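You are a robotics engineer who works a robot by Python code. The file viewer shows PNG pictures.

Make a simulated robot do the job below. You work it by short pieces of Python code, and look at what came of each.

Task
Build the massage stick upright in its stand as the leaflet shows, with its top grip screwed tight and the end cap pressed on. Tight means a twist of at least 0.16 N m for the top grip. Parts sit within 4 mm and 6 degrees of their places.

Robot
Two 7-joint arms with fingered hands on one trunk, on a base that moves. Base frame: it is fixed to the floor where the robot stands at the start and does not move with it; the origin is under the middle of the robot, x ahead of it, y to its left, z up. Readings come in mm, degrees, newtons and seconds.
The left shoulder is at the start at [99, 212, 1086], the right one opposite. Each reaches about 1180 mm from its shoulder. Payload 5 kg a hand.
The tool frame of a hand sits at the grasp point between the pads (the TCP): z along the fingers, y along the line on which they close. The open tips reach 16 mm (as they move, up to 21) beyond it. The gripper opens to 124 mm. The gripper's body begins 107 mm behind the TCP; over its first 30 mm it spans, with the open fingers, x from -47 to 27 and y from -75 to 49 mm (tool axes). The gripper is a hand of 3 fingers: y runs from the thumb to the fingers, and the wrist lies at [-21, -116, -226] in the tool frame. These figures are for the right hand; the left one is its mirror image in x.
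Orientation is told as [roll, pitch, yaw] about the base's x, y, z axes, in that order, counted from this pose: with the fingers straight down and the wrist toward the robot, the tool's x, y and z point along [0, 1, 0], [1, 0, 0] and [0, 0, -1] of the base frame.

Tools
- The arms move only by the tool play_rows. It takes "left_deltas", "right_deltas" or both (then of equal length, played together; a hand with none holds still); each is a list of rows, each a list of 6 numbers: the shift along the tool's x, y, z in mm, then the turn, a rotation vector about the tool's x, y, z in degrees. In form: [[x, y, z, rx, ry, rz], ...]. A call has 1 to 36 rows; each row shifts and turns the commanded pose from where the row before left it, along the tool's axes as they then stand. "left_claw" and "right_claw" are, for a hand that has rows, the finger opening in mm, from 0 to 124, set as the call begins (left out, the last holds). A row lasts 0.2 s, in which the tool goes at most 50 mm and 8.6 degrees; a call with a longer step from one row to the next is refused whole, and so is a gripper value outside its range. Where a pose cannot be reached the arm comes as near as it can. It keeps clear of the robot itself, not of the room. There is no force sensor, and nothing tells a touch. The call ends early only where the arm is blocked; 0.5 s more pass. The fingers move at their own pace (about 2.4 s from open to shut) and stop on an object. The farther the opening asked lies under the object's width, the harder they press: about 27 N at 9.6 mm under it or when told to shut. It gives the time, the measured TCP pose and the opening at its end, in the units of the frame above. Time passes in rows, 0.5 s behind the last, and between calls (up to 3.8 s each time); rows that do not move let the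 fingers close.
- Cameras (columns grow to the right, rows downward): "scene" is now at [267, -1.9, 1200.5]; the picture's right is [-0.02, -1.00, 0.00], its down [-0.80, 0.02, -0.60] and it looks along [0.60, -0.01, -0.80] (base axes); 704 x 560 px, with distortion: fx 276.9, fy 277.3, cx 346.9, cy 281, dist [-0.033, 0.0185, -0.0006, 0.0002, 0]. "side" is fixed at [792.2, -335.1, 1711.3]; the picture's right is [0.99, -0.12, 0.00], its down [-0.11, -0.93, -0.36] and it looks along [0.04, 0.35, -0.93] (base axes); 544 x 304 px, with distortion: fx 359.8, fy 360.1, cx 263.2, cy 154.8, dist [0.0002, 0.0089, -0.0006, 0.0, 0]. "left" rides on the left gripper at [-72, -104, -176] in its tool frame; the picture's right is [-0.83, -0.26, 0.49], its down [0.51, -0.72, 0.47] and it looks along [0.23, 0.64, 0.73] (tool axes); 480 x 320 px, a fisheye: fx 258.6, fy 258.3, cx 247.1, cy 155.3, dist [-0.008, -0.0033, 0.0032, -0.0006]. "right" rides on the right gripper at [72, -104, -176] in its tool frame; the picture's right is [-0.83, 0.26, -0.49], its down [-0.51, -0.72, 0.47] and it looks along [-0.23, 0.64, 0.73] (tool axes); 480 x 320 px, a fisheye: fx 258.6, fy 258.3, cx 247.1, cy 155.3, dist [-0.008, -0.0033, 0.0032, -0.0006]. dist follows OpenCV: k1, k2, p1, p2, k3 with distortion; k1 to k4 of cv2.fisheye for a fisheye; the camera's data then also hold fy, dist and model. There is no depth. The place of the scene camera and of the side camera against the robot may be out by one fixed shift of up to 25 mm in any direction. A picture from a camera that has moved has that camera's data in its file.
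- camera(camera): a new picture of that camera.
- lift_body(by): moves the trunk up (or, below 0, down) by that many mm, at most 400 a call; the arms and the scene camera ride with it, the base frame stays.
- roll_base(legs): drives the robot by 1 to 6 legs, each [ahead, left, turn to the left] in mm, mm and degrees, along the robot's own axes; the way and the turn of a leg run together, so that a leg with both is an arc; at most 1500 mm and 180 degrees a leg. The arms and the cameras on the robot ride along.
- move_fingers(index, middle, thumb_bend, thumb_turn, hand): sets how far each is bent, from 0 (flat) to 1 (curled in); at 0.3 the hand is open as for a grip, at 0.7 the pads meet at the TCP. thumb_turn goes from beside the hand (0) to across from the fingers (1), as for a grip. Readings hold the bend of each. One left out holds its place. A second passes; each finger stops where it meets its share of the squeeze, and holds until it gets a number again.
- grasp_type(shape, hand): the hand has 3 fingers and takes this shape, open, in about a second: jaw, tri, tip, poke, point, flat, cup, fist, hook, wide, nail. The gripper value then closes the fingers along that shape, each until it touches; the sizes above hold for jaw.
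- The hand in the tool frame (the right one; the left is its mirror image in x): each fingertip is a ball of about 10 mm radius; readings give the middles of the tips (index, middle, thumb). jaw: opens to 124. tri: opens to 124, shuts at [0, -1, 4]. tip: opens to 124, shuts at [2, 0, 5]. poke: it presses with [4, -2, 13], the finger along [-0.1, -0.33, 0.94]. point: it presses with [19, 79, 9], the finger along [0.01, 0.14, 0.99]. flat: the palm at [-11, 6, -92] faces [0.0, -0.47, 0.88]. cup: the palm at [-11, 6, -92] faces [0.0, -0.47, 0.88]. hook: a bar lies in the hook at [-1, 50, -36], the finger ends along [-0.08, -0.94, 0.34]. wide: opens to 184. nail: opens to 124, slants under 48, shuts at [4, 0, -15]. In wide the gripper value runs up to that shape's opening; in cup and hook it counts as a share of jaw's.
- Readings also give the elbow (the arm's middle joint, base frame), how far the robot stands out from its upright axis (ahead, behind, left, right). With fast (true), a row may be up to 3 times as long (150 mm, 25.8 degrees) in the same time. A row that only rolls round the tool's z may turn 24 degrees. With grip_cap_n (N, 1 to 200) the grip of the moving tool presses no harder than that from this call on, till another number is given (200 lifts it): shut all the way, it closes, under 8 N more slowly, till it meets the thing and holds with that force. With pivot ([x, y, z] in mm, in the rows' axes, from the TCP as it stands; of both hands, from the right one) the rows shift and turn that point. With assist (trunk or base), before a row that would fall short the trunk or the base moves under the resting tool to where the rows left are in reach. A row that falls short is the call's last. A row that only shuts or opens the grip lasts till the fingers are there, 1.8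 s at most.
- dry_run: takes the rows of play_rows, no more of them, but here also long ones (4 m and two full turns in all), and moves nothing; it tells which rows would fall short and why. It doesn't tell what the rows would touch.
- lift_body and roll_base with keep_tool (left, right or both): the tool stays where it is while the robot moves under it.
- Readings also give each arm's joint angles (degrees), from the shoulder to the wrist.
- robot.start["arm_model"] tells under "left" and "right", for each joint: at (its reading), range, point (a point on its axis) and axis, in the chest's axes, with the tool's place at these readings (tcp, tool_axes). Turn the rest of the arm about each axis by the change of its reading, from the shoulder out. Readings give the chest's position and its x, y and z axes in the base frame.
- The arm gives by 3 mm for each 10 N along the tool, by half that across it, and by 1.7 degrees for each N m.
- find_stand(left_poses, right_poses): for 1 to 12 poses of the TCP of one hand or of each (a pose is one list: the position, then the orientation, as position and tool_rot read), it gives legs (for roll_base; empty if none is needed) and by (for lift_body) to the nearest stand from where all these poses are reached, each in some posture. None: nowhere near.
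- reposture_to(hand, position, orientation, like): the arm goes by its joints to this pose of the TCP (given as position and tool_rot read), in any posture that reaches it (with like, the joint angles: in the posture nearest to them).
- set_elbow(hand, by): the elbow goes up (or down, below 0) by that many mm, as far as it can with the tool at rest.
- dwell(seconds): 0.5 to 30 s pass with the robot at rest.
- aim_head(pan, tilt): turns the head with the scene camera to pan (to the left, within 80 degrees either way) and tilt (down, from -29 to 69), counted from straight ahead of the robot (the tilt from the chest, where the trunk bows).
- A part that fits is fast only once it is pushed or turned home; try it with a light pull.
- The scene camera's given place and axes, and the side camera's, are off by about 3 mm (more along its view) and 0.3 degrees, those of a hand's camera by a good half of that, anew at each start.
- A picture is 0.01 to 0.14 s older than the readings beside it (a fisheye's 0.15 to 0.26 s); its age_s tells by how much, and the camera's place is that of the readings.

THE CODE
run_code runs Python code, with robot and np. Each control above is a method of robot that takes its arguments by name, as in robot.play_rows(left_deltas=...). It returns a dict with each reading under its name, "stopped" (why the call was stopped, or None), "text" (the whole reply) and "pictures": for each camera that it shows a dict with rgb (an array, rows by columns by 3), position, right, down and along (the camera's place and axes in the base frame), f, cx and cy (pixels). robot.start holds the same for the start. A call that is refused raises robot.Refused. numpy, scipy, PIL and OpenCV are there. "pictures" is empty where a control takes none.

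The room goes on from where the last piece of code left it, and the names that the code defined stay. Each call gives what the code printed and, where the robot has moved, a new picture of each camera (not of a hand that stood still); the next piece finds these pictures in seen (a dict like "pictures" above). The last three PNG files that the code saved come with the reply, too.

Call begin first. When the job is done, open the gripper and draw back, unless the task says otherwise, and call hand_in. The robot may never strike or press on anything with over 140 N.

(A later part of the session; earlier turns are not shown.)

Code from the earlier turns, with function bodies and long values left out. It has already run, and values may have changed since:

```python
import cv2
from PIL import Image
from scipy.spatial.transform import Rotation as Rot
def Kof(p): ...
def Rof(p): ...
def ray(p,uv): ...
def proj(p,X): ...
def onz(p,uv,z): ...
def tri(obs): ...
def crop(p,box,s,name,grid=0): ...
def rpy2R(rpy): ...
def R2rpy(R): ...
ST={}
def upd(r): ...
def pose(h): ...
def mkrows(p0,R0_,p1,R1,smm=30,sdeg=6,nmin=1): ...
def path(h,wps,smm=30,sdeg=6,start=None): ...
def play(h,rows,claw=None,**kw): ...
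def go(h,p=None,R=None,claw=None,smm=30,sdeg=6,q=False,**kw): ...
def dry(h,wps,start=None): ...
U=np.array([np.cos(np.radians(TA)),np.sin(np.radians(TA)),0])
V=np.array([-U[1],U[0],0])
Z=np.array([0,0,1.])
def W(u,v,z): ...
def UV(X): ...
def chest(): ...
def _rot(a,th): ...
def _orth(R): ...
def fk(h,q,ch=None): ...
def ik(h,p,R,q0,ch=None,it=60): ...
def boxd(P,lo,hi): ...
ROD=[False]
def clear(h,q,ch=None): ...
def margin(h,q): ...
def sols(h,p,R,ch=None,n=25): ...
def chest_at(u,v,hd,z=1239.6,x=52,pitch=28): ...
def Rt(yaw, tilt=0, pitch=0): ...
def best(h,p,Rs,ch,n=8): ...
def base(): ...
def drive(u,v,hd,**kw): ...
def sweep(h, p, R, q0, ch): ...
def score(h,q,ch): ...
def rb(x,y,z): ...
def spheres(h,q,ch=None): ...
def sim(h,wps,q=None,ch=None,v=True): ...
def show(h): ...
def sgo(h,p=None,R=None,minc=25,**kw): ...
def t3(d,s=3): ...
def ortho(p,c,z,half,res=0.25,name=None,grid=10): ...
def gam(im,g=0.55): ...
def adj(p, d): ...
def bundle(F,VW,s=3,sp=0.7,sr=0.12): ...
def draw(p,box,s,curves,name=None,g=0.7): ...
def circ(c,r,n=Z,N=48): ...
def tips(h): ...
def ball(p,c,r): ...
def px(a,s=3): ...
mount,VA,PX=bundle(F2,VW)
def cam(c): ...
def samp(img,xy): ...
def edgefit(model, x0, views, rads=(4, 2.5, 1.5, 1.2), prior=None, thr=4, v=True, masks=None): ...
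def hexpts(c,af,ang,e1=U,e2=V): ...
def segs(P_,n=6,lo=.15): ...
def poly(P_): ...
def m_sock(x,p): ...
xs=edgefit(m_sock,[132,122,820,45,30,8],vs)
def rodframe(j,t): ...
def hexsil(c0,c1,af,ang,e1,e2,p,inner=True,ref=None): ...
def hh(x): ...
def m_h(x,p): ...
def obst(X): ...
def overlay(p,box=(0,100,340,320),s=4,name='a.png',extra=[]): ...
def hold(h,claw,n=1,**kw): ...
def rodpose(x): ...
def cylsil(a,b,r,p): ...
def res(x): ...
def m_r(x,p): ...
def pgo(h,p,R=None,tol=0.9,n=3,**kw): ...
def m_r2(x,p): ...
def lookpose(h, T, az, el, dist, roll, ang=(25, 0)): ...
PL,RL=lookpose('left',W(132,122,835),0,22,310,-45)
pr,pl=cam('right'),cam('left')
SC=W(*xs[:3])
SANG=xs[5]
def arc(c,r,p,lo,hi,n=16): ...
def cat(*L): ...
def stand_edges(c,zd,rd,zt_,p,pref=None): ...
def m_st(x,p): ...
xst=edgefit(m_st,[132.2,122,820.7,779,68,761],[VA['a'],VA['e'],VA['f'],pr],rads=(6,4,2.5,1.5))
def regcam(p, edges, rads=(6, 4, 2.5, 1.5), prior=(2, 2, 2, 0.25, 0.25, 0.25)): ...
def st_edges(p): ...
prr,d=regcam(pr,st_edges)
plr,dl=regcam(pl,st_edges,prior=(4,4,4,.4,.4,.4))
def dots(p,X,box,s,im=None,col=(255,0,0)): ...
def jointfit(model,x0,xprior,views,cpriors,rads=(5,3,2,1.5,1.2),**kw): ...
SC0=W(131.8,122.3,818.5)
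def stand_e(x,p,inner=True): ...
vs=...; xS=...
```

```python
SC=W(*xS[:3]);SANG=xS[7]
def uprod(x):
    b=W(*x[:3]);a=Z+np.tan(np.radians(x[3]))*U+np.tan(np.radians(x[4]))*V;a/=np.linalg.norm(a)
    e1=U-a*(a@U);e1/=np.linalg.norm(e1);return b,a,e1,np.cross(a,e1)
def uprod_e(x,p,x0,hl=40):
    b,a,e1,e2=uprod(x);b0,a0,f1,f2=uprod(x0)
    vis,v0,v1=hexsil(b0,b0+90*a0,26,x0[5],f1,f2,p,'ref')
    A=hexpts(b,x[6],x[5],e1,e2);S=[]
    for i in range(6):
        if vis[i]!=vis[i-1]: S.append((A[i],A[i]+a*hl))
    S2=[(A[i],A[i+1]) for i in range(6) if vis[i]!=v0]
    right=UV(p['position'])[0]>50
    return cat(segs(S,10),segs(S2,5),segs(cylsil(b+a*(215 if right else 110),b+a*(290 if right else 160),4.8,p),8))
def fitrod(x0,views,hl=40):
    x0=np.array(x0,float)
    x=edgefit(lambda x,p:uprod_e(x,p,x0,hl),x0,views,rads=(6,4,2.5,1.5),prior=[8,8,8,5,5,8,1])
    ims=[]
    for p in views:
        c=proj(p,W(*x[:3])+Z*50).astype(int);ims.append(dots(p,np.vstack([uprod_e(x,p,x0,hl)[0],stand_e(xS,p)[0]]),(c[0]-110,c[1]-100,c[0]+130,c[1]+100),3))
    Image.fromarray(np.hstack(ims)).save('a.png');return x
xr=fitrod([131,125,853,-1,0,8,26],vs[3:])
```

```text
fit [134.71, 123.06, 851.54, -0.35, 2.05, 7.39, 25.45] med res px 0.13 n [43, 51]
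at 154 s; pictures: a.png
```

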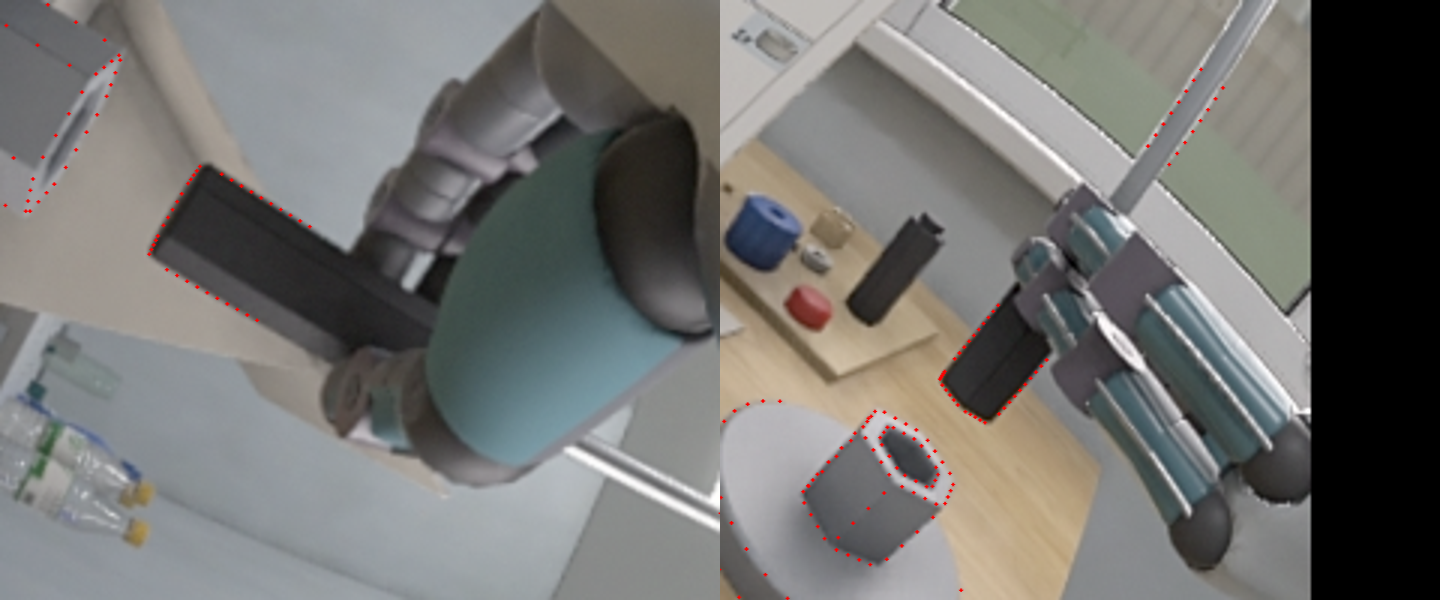

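```python
def rotto(a,b):
    v=np.cross(a,b);s=np.linalg.norm(v);return Rot.from_rotvec(v/max(s,1e-12)*np.arctan2(s,a@b)).as_matrix()
def movepart(h,c,a,c1,a1=Z,**kw):
    p,R=pose(h);M=rotto(a,a1);return go(h,c1+M@(p-c),M@R,**kw)
b,a,_,_=uprod(xr)
movepart('right',b,a,SC+Z*7,smm=5,sdeg=1)
def measure_rod(x0,hl=40):
    robot.dwell(seconds=0.5);pr,pl=cam('right'),cam('left')
    _,vs=jointfit(lambda x,p:stand_e(xS,p,False),[0.],[1],[pr,pl],[(1.5,.25),(2,.3)],rads=(4,2.5,1.5))
    return fitrod(x0,vs,hl)
xr=measure_rod([131.4,123,824.5,0,0,7.5,25.5])
```

```text
right UV [129.6 121.  890. ] [-91.6  -1.2 179.1] w 19.3 j [ 18.  17. -29.  94. -77.  12.   6.] elb [ 160. -575.  913.] (58, 'table', 'cam') t 155.2
x [0.0] cams [[1.1, 0.7, 0.5, 0.0, -0.9, -0.3], [0.5, 0.3, -0.7, -0.4, 0.1, 0.0]]
fit [130.25, 123.48, 822.68, 1.03, 0.6, 5.94, 25.59] med res px 0.13 n [46, 51]
at 156 s; pictures: scene, right, side, a.png
```

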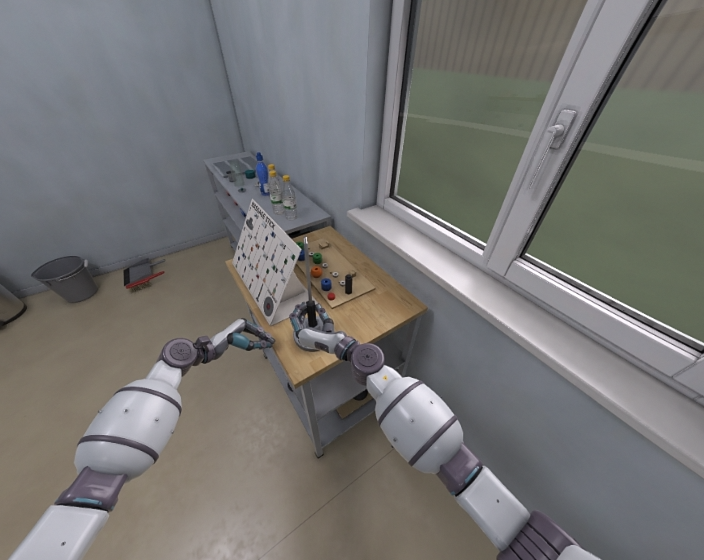

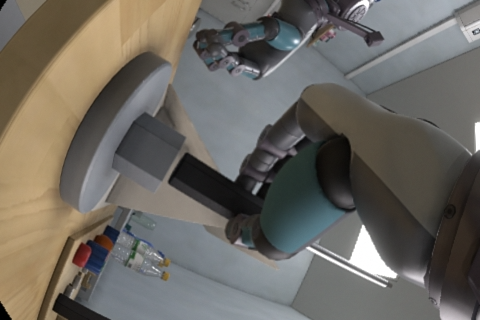

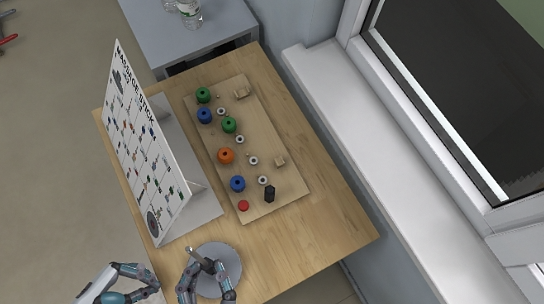

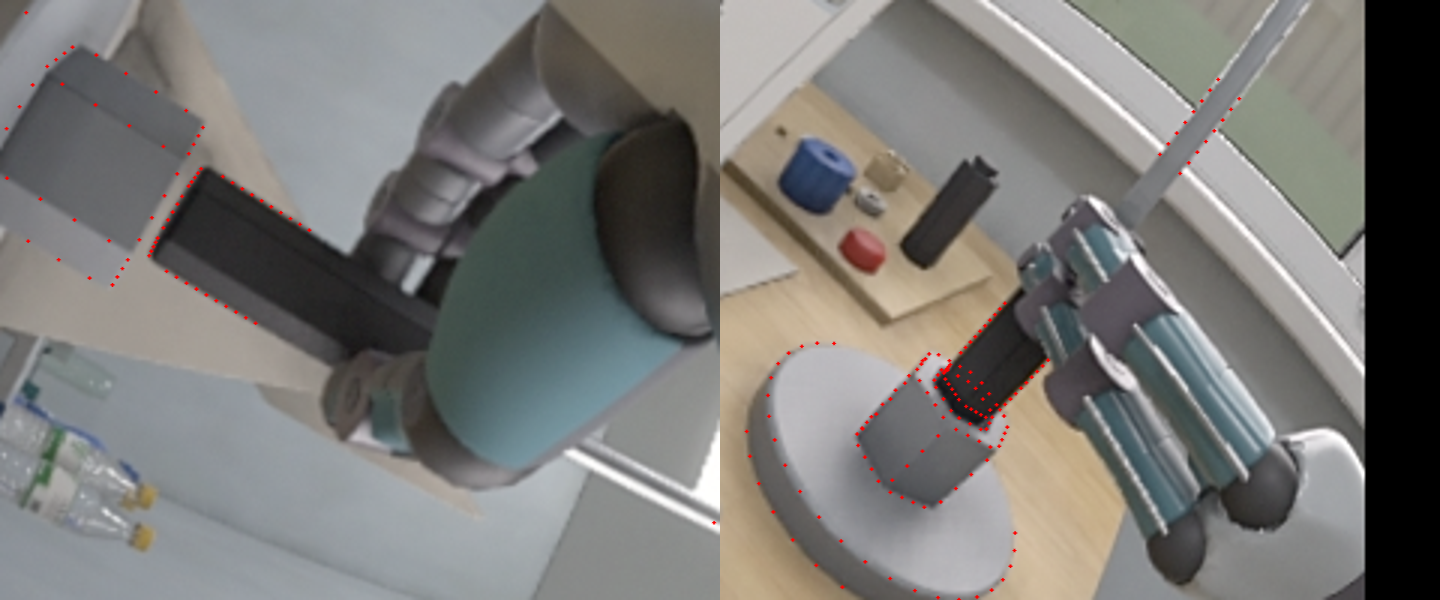

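```python
def rel(h,d,n=1,rv=None,claw=None,**kw):
    p,R=pose(h);d=R.T@np.array(d,float)/n;rv=np.zeros(3) if rv is None else R.T@np.array(rv,float)/n
    r=play(h,[[float(x) for x in np.r_[d,rv]]]*n,claw,**kw);show(h);return r
rel('right',U*1.1-V*0.4-Z*1.5,2)
rel('right',-Z*13,7)
xr=measure_rod([131.4,123,808,1,0.5,6.5,25.5],hl=40)
```

```text
right UV [131.1 118.8 890.6] [-91.7  -1.  179.1] w 19.3 j [ 18.  17. -28.  94. -76.  12.   5.] elb [ 160. -577.  912.] (58, 'table', 'cam') t 156.3
right UV [128.9 119.4 875. ] [-91.7  -1.  179.1] w 19.4 j [ 17.  14. -26.  92. -75.  15.   1.] elb [ 140. -578.  908.] (53, 'table', 'cam') t 158.0
x [0.0] cams [[4.0, 1.1, 2.2, -0.0, -1.6, -0.1], [0.4, 0.2, -0.2, -0.4, 0.1, -0.0]]
fit [131.57, 122.92, 815.87, 1.11, 0.51, 4.42, 25.77] med res px 0.15 n [35, 51]
at 159 s; pictures: scene, right, side, a.png
```

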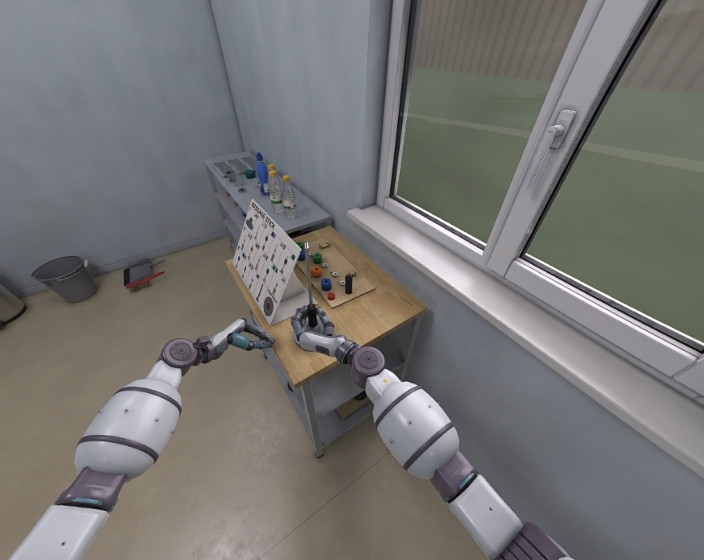

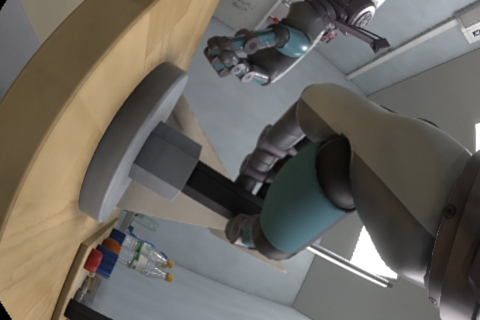

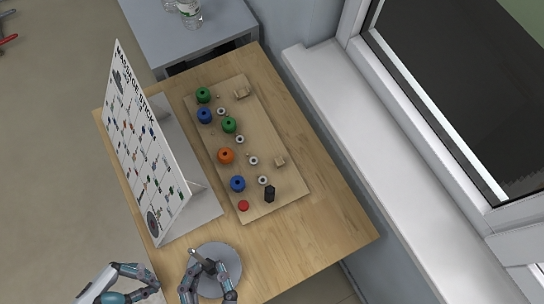

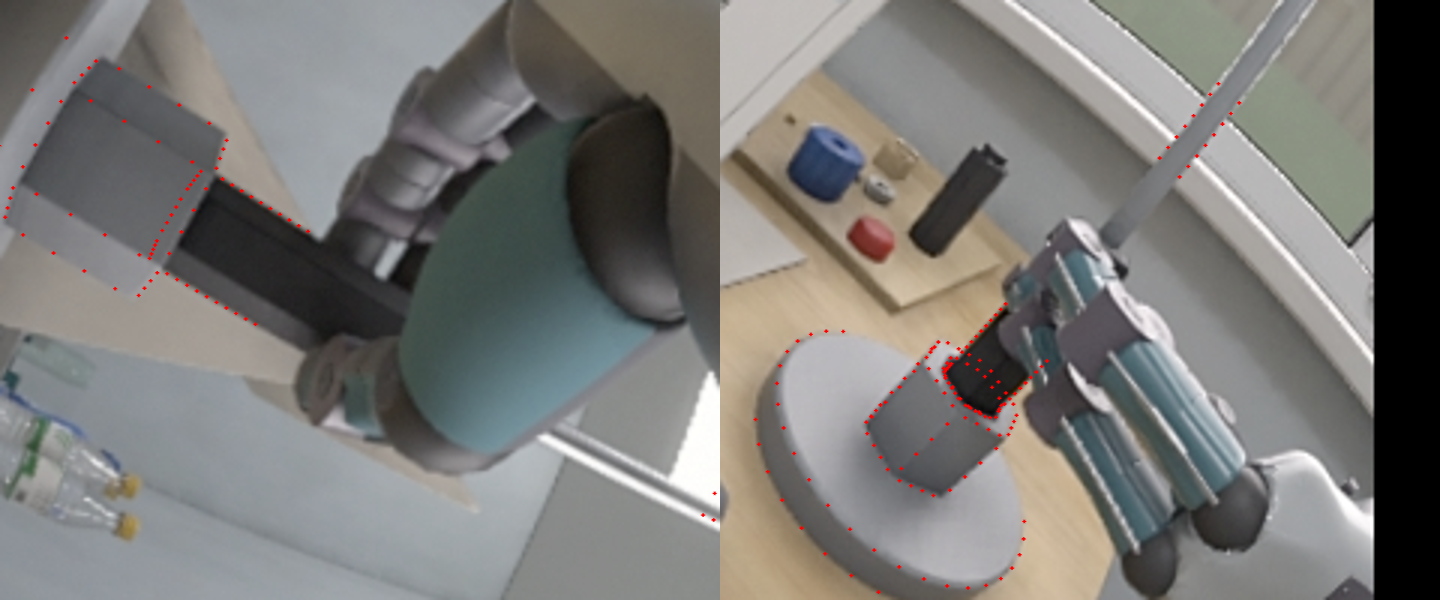

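```python
ims=[]
for d in (15,12):
    rel('right',-Z*d,6);robot.dwell(seconds=0.5);pr,pl=cam('right'),cam('left')
    ims.append(np.hstack([pr['rgb'][60:320,60:420],pl['rgb'][20:280,260:480]]))
Image.fromarray(np.vstack(ims)).resize((1450,1300),Image.BICUBIC).save('a.png');print(ST['right_fingertips'])
```

```text
right UV [128.9 118.7 861.3] [-91.6  -1.1 179.2] w 19.4 j [ 16.  12. -24.  90. -73.  18.  -3.] elb [ 118. -577.  902.] (49, 'table', 'cam') t 160.0
right UV [129.9 117.9 849.9] [-91.7  -1.  179.1] w 19.4 j [ 15.  11. -22.  89. -71.  20.  -7.] elb [ 108. -576.  899.] (47, 'table', 'hand') t 162.1
[[8.1, 18.1, 4.5], [-15.5, 17.7, 3.2], [0.9, -21.6, 3.5]]
at 163 s; pictures: scene, right, side, a.png
```

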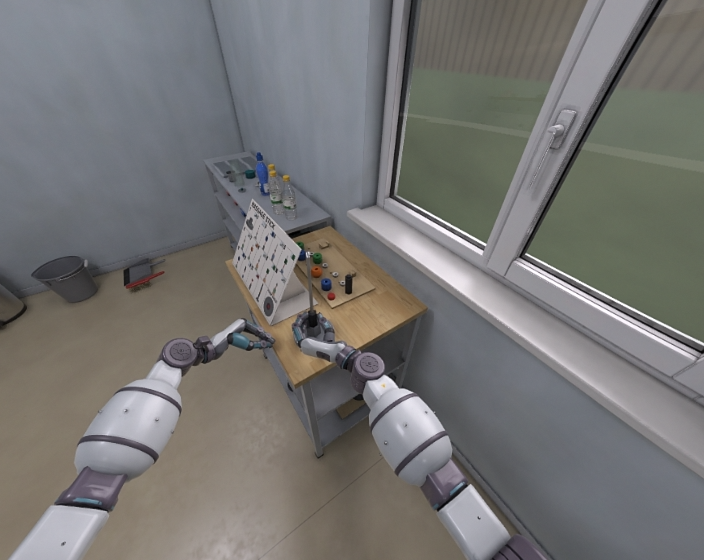

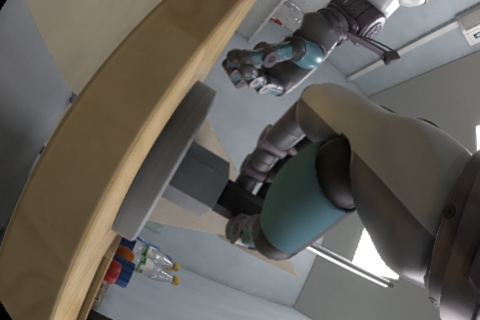

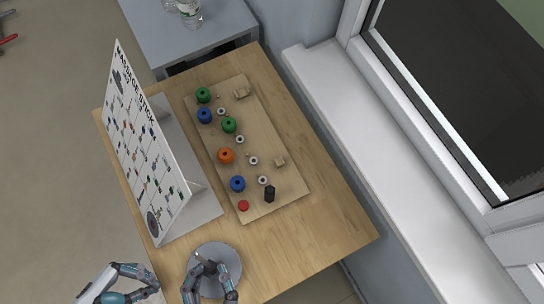

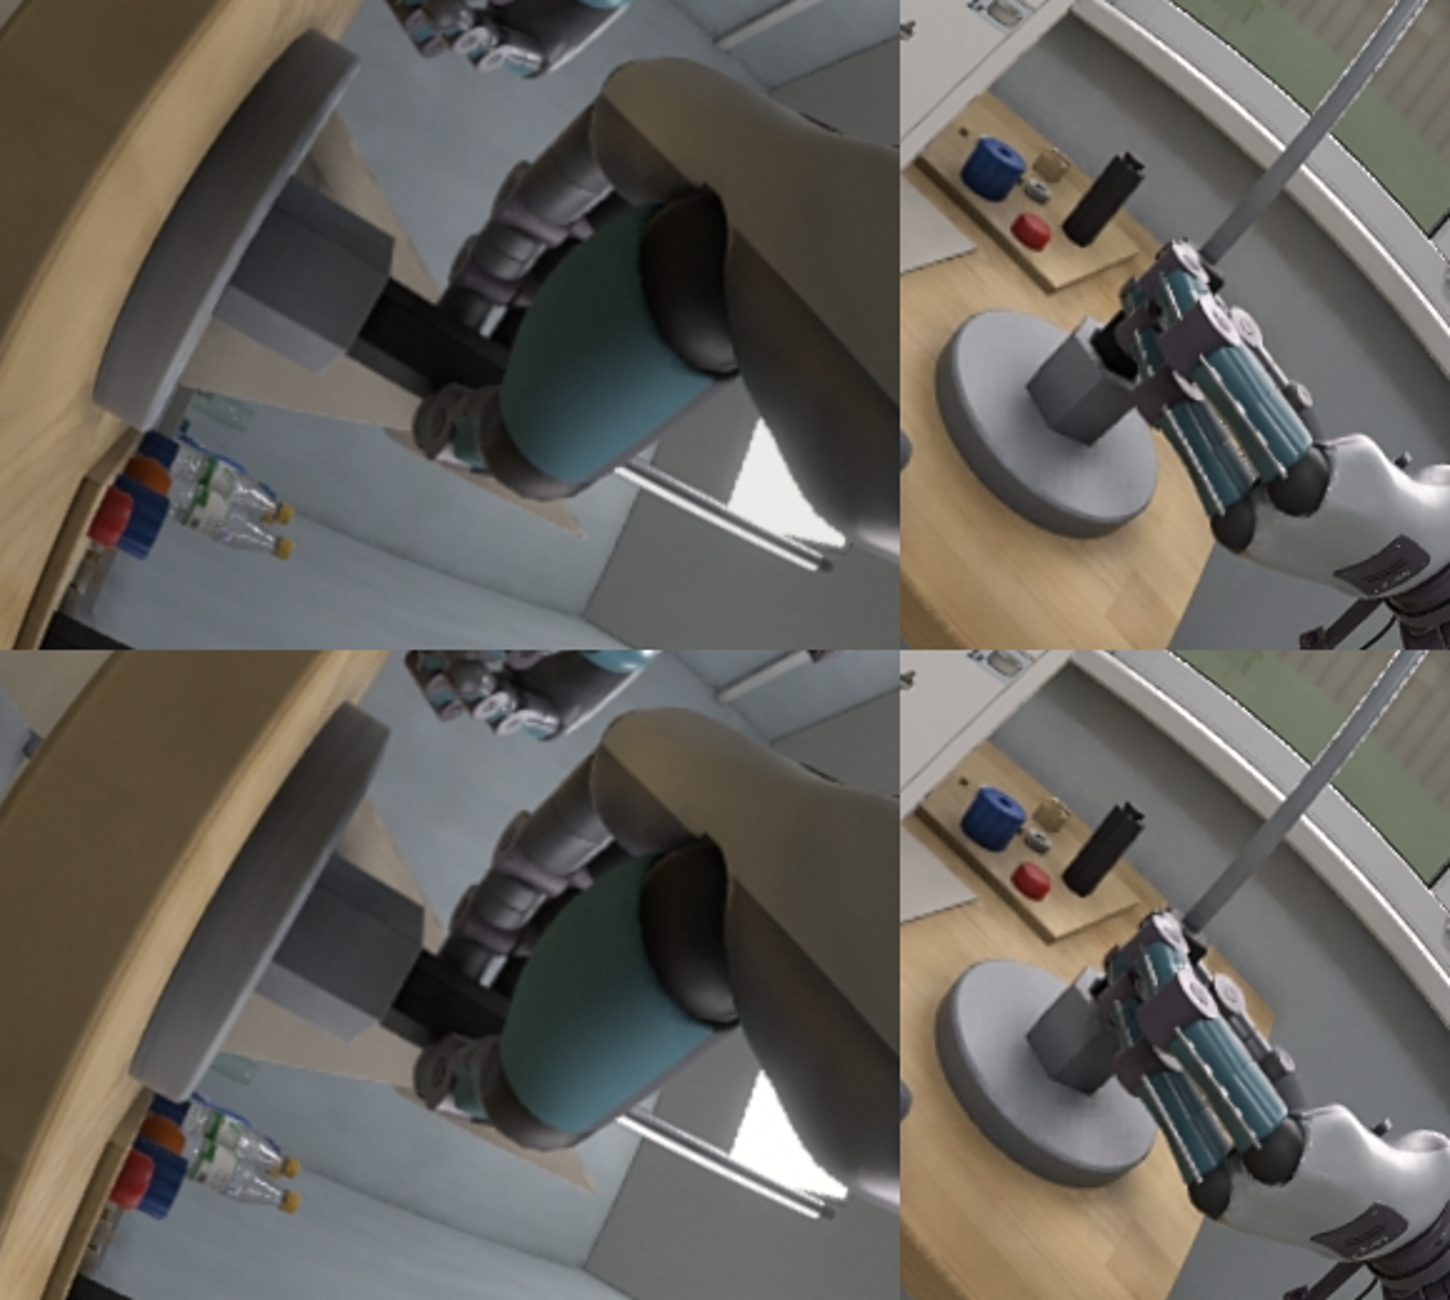

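```python
ims=[]
for d in (6,5):
    rel('right',-Z*d,4);robot.dwell(seconds=0.5);pr,pl=cam('right'),cam('left');print(ST['right_fingertips'])
    ims.append(np.hstack([pr['rgb'][60:320,60:420],pl['rgb'][20:280,260:480]]))
Image.fromarray(np.vstack(ims)).resize((1450,1300),Image.BICUBIC).save('a.png')
```

```text
right UV [128.5 119.4 845.7] [-91.8  -1.  179.1] w 19.4 j [ 15.  10. -22.  88. -71.  20.  -8.] elb [ 103. -574.  899.] (43, 'table', 'hand') t 163.4
[[8.1, 18.1, 4.5], [-15.5, 17.7, 3.2], [-0.1, -21.8, 3.1]]
right UV [127.3 119.1 845.7] [-92.3  -1.1 179.3] w 19.6 j [ 15.   9. -21.  88. -70.  21.  -9.] elb [  98. -571.  895.] (40, 'table', 'hand') t 164.9
[[8.1, 18.1, 4.5], [-15.5, 18.8, 3.5], [-0.8, -21.8, 3.1]]
at 165 s; pictures: scene, right, side, a.png
```

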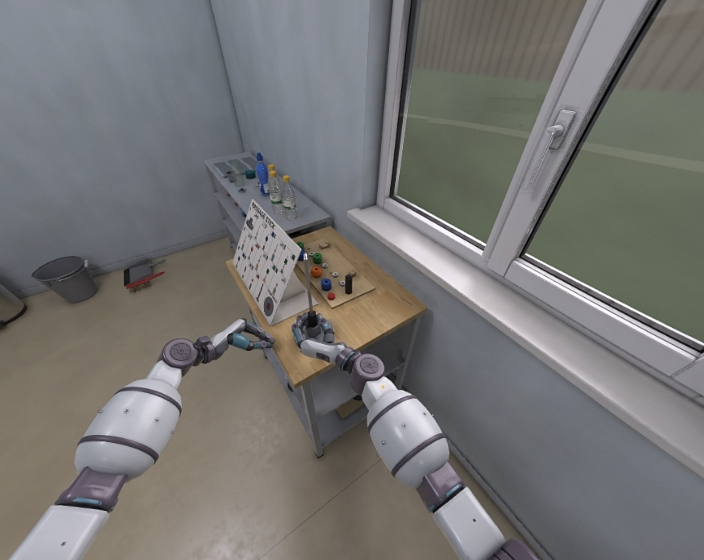

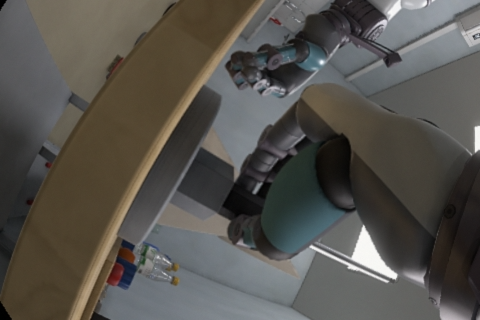

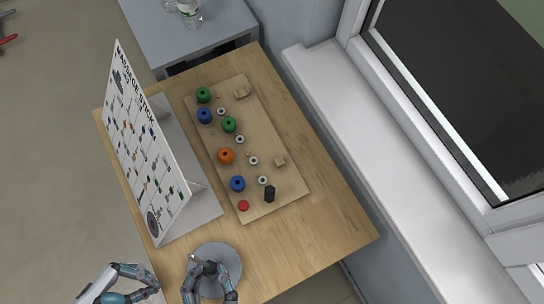

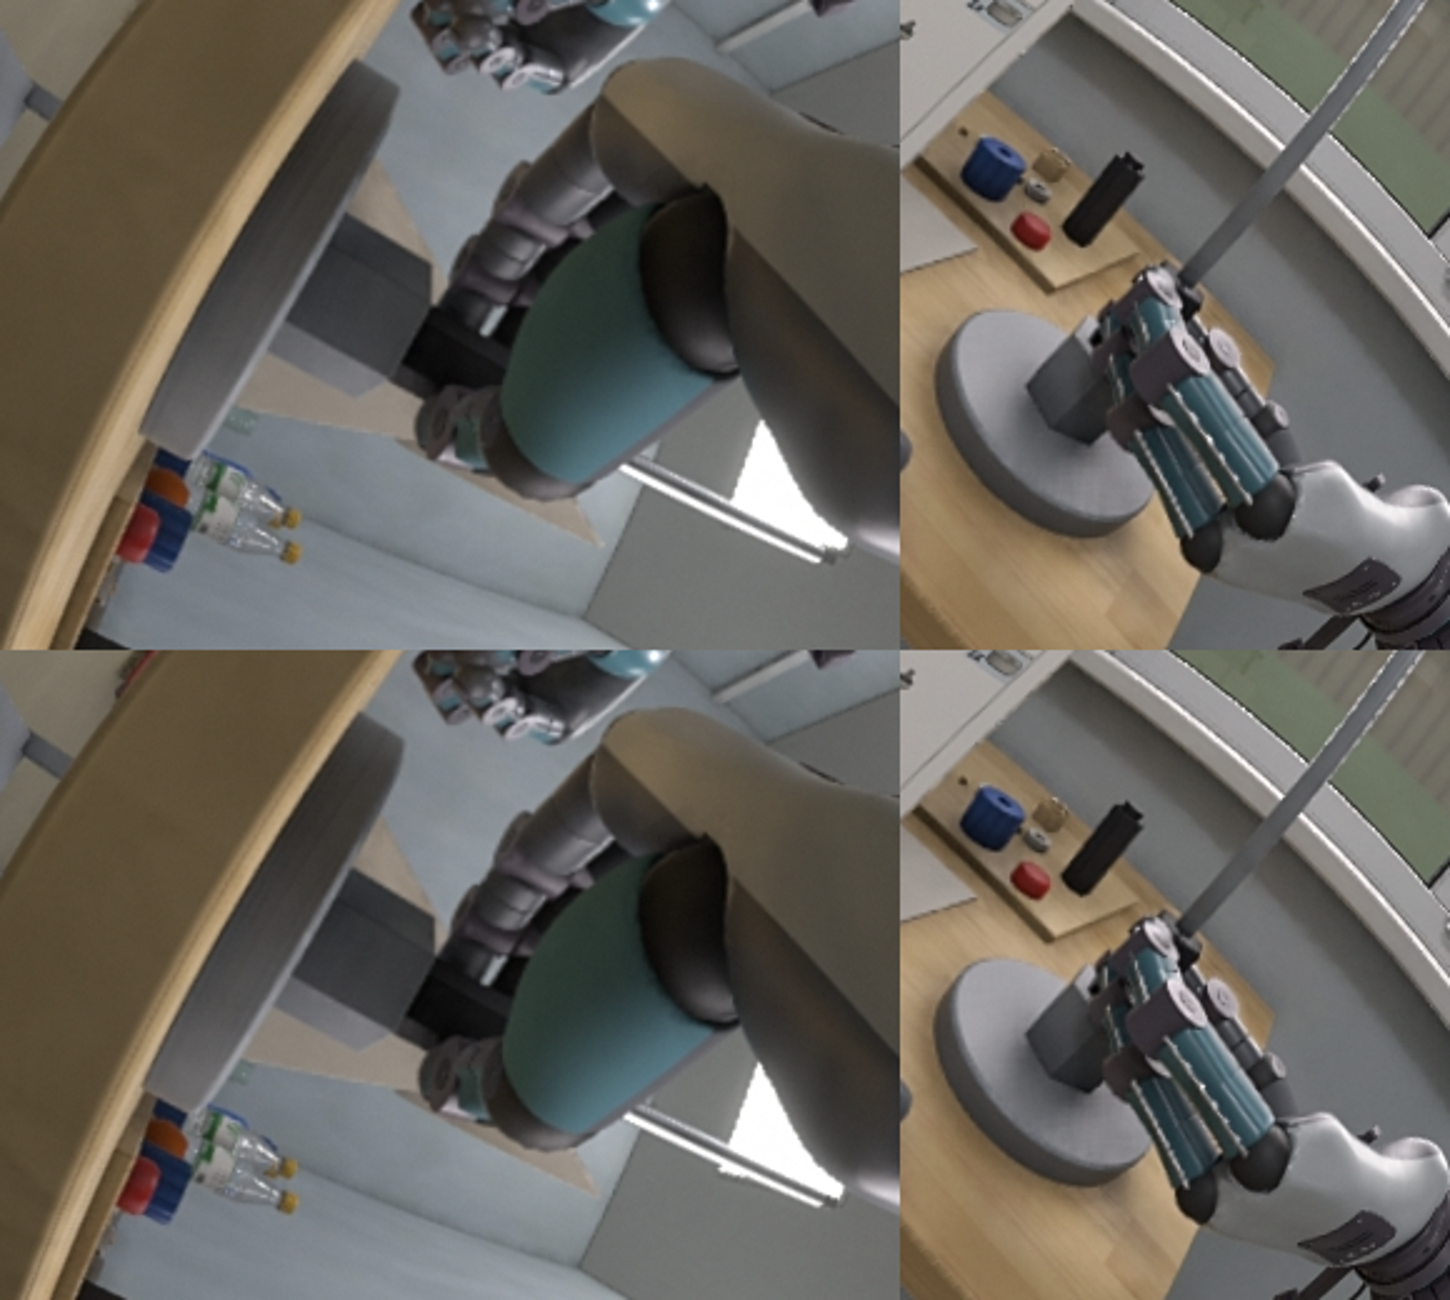

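```python
rel('right',Z*5,3)
hold('right',75,3)
rel('right',Z*15,3)
rel('right',-pose('right')[1][:,2]*90+Z*40,10)
robot.dwell(seconds=0.5);pr,pl=cam('right'),cam('left')
Image.fromarray(pr['rgb']).resize((1440,960),Image.BICUBIC).save('a.png')
crop(pl,(240,0,480,260),4,'b.png')
```

```text
right UV [128.9 118.9 845.6] [-91.9  -1.1 179.2] w 19.6 j [ 16.  11. -22.  88. -68.  20. -10.] elb [ 106. -572.  900.] (40, 'table', 'hand') t 166.1
w 72.8 [[7.8, 47.1, 5.3], [-15.1, 46.5, 5.5], [-0.2, -48.2, 3.1]]
right UV [131.4 118.5 858.7] [-92.   -1.  179.1] w 72.8 j [ 16.  13. -24.  90. -70.  17.  -6.] elb [ 126. -576.  903.] (47, 'table', 'cam') t 169.6
right UV [ 96.   36.1 896. ] [-91.9  -1.2 179.1] w 72.8 j [ 11.  24. -33. 106. -73.   5.   3.] elb [ 183. -657.  921.] (110, 'table', 'hand') t 172.2
at 173 s; pictures: scene, right, side, a.png, b.png
```

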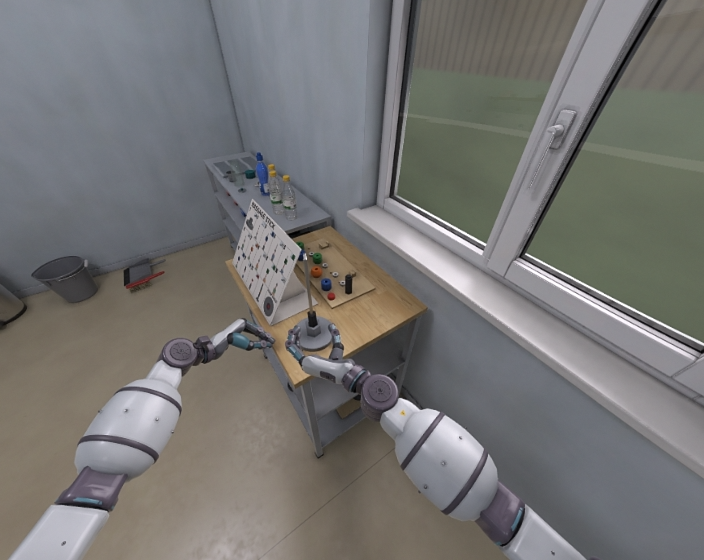

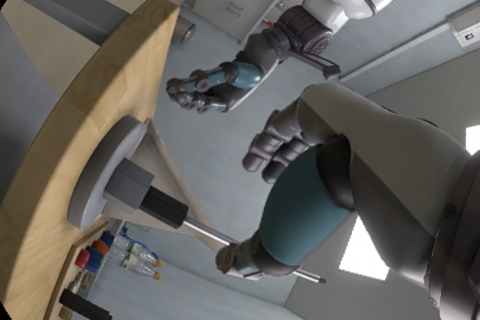

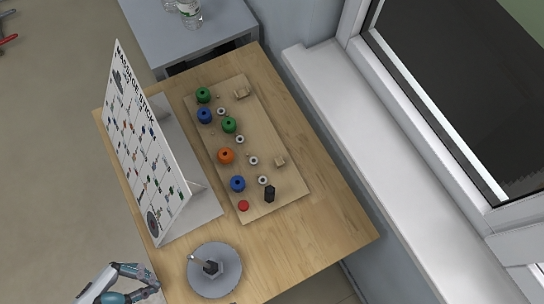

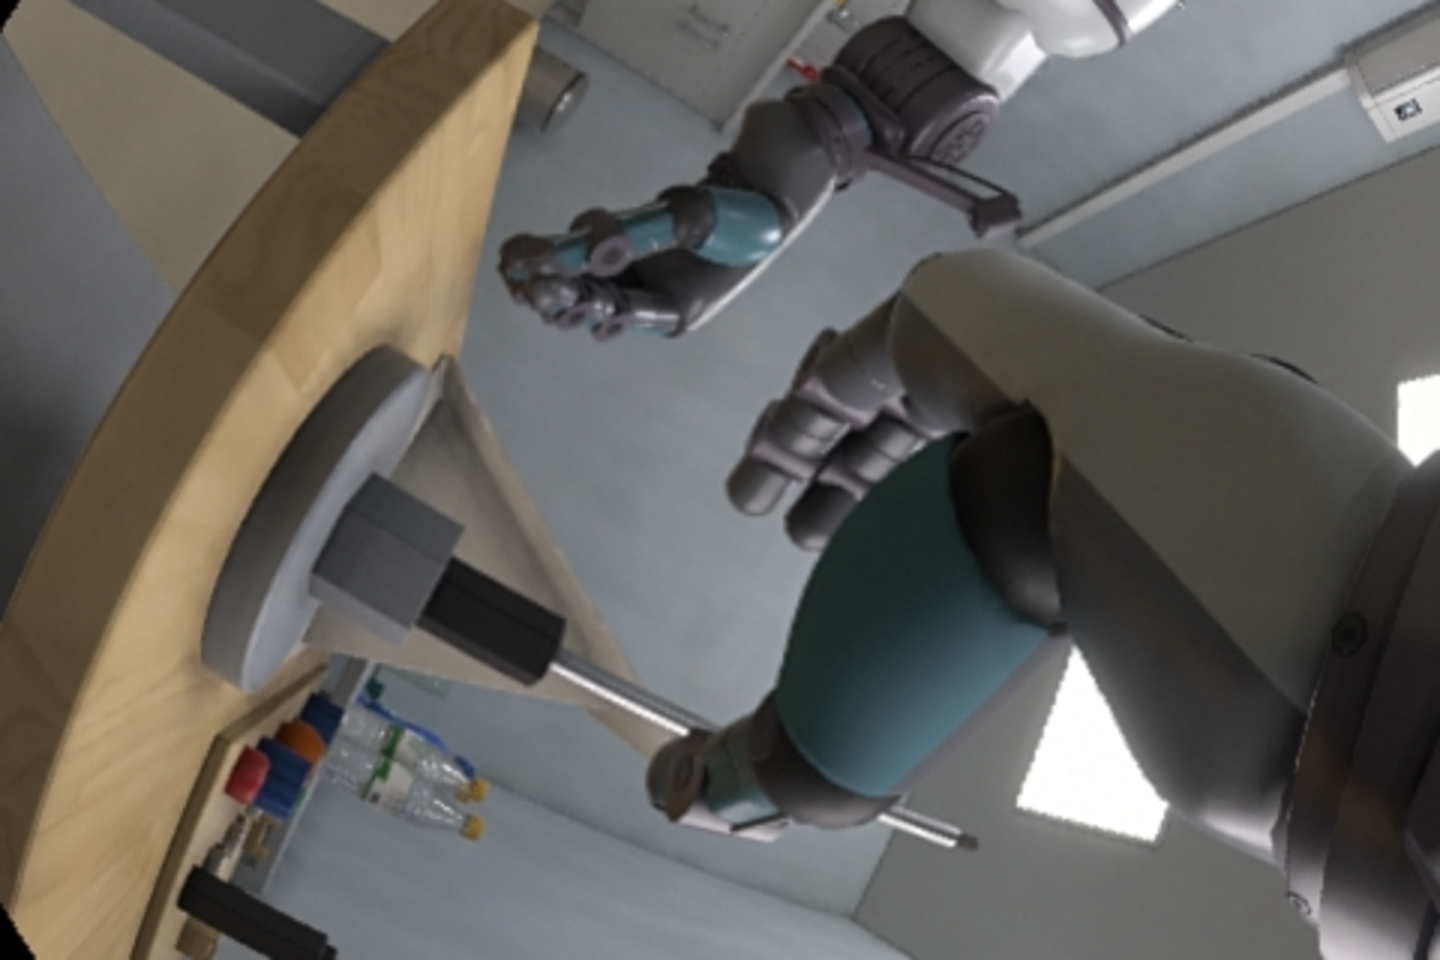

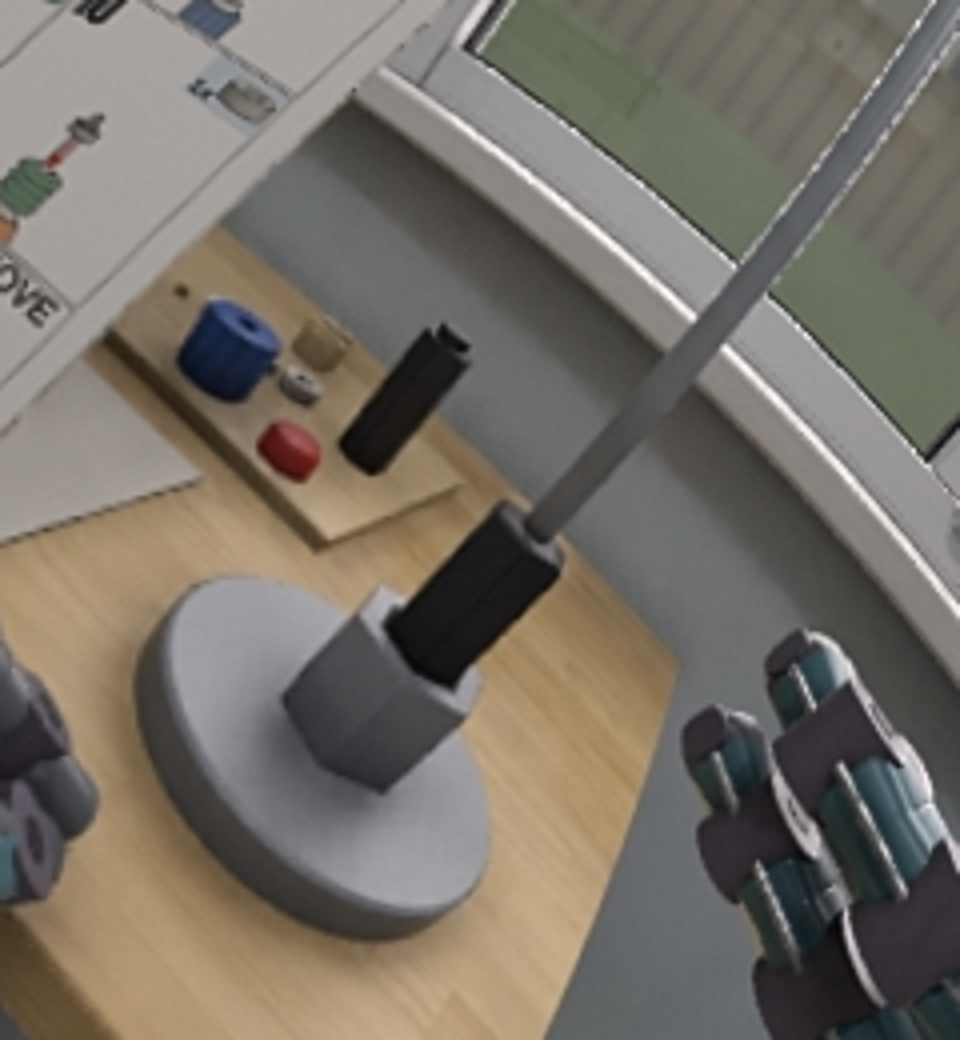

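```python
xS2,vs=jointfit(lambda x,p:stand_e(np.r_[x[:2],xS[2:]],p,False),xS[:2],[2,2],[pr,pl],[(1.5,.25),(1,.2)],rads=(4,2.5,1.5))
def seated_e(x,p,x0):
    b,a,e1,e2=uprod(x);b0,a0,f1,f2=uprod(x0)
    vis,v0,v1=hexsil(b0,b0+90*a0,26,x0[5],f1,f2,p,'ref')
    A=hexpts(b+90*a,x[6],x[5],e1,e2)
    S=[(A[i],A[i]-a*42) for i in range(6) if vis[i]!=vis[i-1]];S2=[(A[i],A[i+1]) for i in range(6) if vis[i]!=v1]
    right=UV(p['position'])[0]>50
    return cat(segs(S,10),segs(S2,5),segs(cylsil(b+a*(270 if right else 110),b+a*(305 if right else 250),x[7],p),12),segs(cylsil(b+a*95,b+a*150,x[7],p),6))
x0=np.array([131.4,123,777,-1,1,7.5,25.6,4.8])
xr=edgefit(lambda x,p:seated_e(x,p,x0),x0,vs,rads=(7,5,3,2,1.5),prior=[3,3,8,5,5,8,1,1])
Image.fromarray(np.hstack([dots(vs[0],seated_e(xr,vs[0],x0)[0],(90,70,340,320),3),dots(vs[1],seated_e(xr,vs[1],x0)[0],(250,0,480,250),3)])).save('a.png')
b,a,_,_=uprod(xr);print('tip',UV(b+318*a))
```

```text
x [131.72, 125.77] cams [[5.1, 0.5, 8.0, -0.0, -1.9, -0.1], [-0.0, 0.1, -0.2, -0.3, 0.0, 0.0]]
fit [131.93, 126.06, 775.71, -0.2, -0.27, 7.04, 25.55, 4.75] med res px 0.13 n [71, 71]
tip [ 130.8  124.6 1093.7]
at 173 s; pictures: a.png
```

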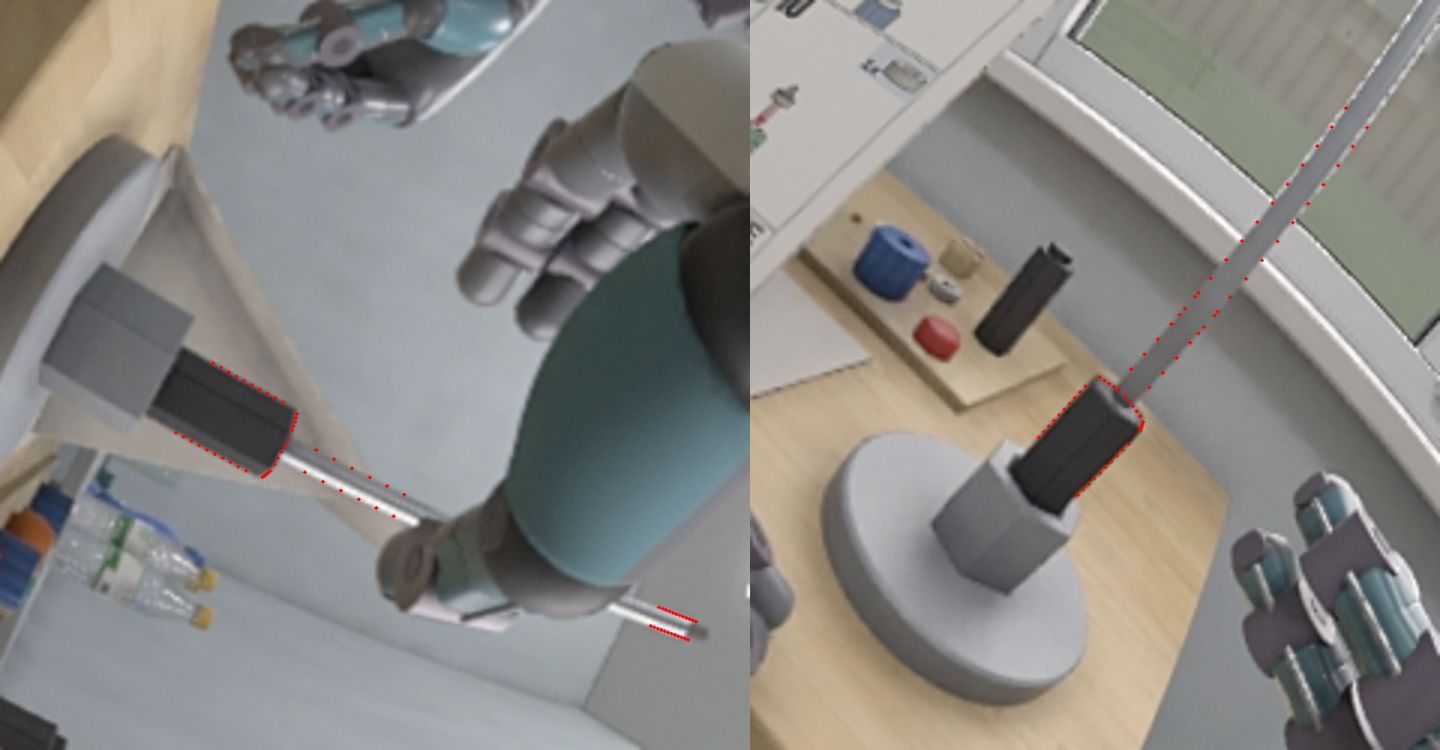

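```python
RB=W(131.9,126,775.7);RT=W(130.8,124.6,1093.7)
def obst_rod(): pass
ROD[0]=1100
sgo('right',W(200,-10,960),Rt(165,-80),smm=15,sdeg=3,claw=64)
sgo('right',W(290,30,990),Rt(115,-30),smm=15,sdeg=3)
sgo('right',W(300,90,980),Rt(85,27),smm=15,sdeg=3)
PL,RL=lookpose('left',RT,-10,10,250,-35,ang=(27,0));print(UV(PL),R2rpy(RL))
sgo('left',W(-40,150,900),None,smm=20)
sgo('left',PL,RL,smm=15,sdeg=3)
```

```text
right UV [199.9  -9.  959.7] [-79.9   0.  165.3] w 63.7 j [ 32.  50. -58. 120. -35. -31.  -2.] elb [ 380. -638. 1070.] (104, 'wall', 'upper') t 175.1
right UV [289.6  26.5 991.8] [-29.9   0.2 115.1] w 63.7 j [ 48.  37. -44. 112.  17. -82.   8.] elb [ 363. -483. 1065.] (98, 'rod', 'hand') t 180.3
right UV [300.6  92.2 979.4] [27.2  0.  84.8] w 63.7 j [ 41.  27. -20.  95.  44. -70.  32.] elb [ 304. -477. 1015.] (137, 'wall', 'fore') t 185.2
[  65.   190.7 1013.7] [-61.1 -11.9  70.9]
left UV [-39.6 148.9 898.8] [-56.8   2.2  82. ] w 0.3 j [ 24.  33. -15.  93.  79. -50.  19.] elb [-541. -197.  980.] (191, 'table', 'hand') t 186.9
left UV [  65.1  193.6 1014.7] [-61.3 -12.2  70.5] w 0.3 j [ 39.  24. -16.  82.  91. -57.   1.] elb [-431. -126.  996.] (144, 'leaf', 'hand') t 189.5
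at 189 s; pictures: scene, right, left, side
```

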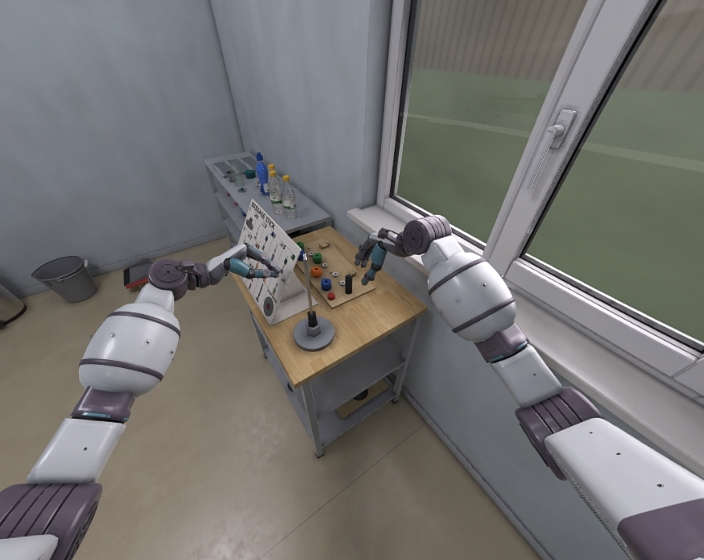

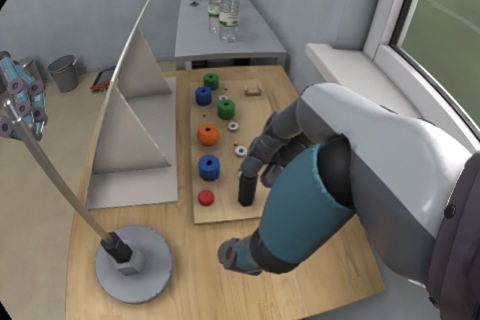

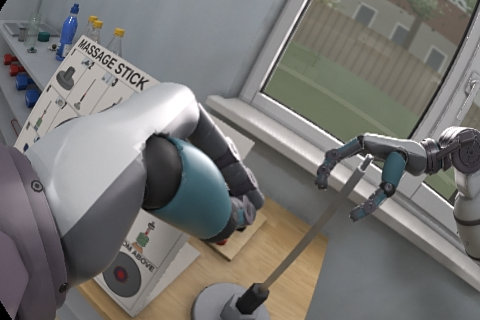

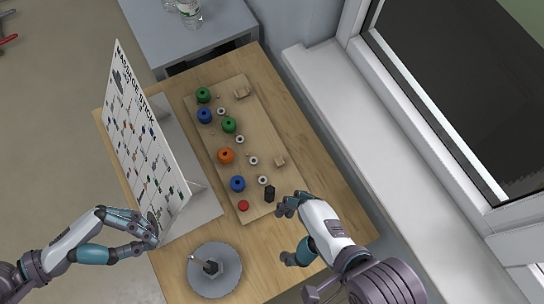

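```python
ims=[]
for sh,ws in(('tri',(38,)),('tip',(22,)),('nail',(34,20))):
    r=upd(robot.grasp_type(shape=sh,hand='right'))
    for w in ws:
        hold('right',w,2);print(sh,w,ST['right_bend']);robot.dwell(seconds=0.5)
        ims.append(np.vstack([cv2.resize(cam('right')['rgb'][100:300,190:330],None,fx=2.6,fy=2.6,interpolation=cv2.INTER_CUBIC),cv2.resize(cam('left')['rgb'][120:230,300:420],(364,334),interpolation=cv2.INTER_CUBIC)]))
Image.fromarray(np.hstack(ims)).save('a.png')
```

```text
w 37.2 [[12.2, 27.4, 5.1], [-11.9, 28.8, 5.1], [-0.5, -29.6, 3.9]]
tri 38 [0.58, 0.58, 0.58, 1.0]
w 21.3 [[2.8, 21.4, 4.7], [-12.6, -3.4, -56.3], [-0.2, -21.9, 3.9]]
tip 22 [0.62, 0.93, 0.63, 1.0]
w 35.1 [[4.4, 26.5, -15.1], [-12.8, -4.3, -57.4], [2.6, -27.8, -17.3]]
nail 34 [0.7, 0.93, 0.5, 1.0]
w 19.9 [[5.5, 19.7, -14.0], [-12.5, -4.3, -57.5], [2.9, -21.2, -17.3]]
nail 20 [0.72, 0.93, 0.5, 1.0]
at 203 s; pictures: scene, right, side, a.png
```

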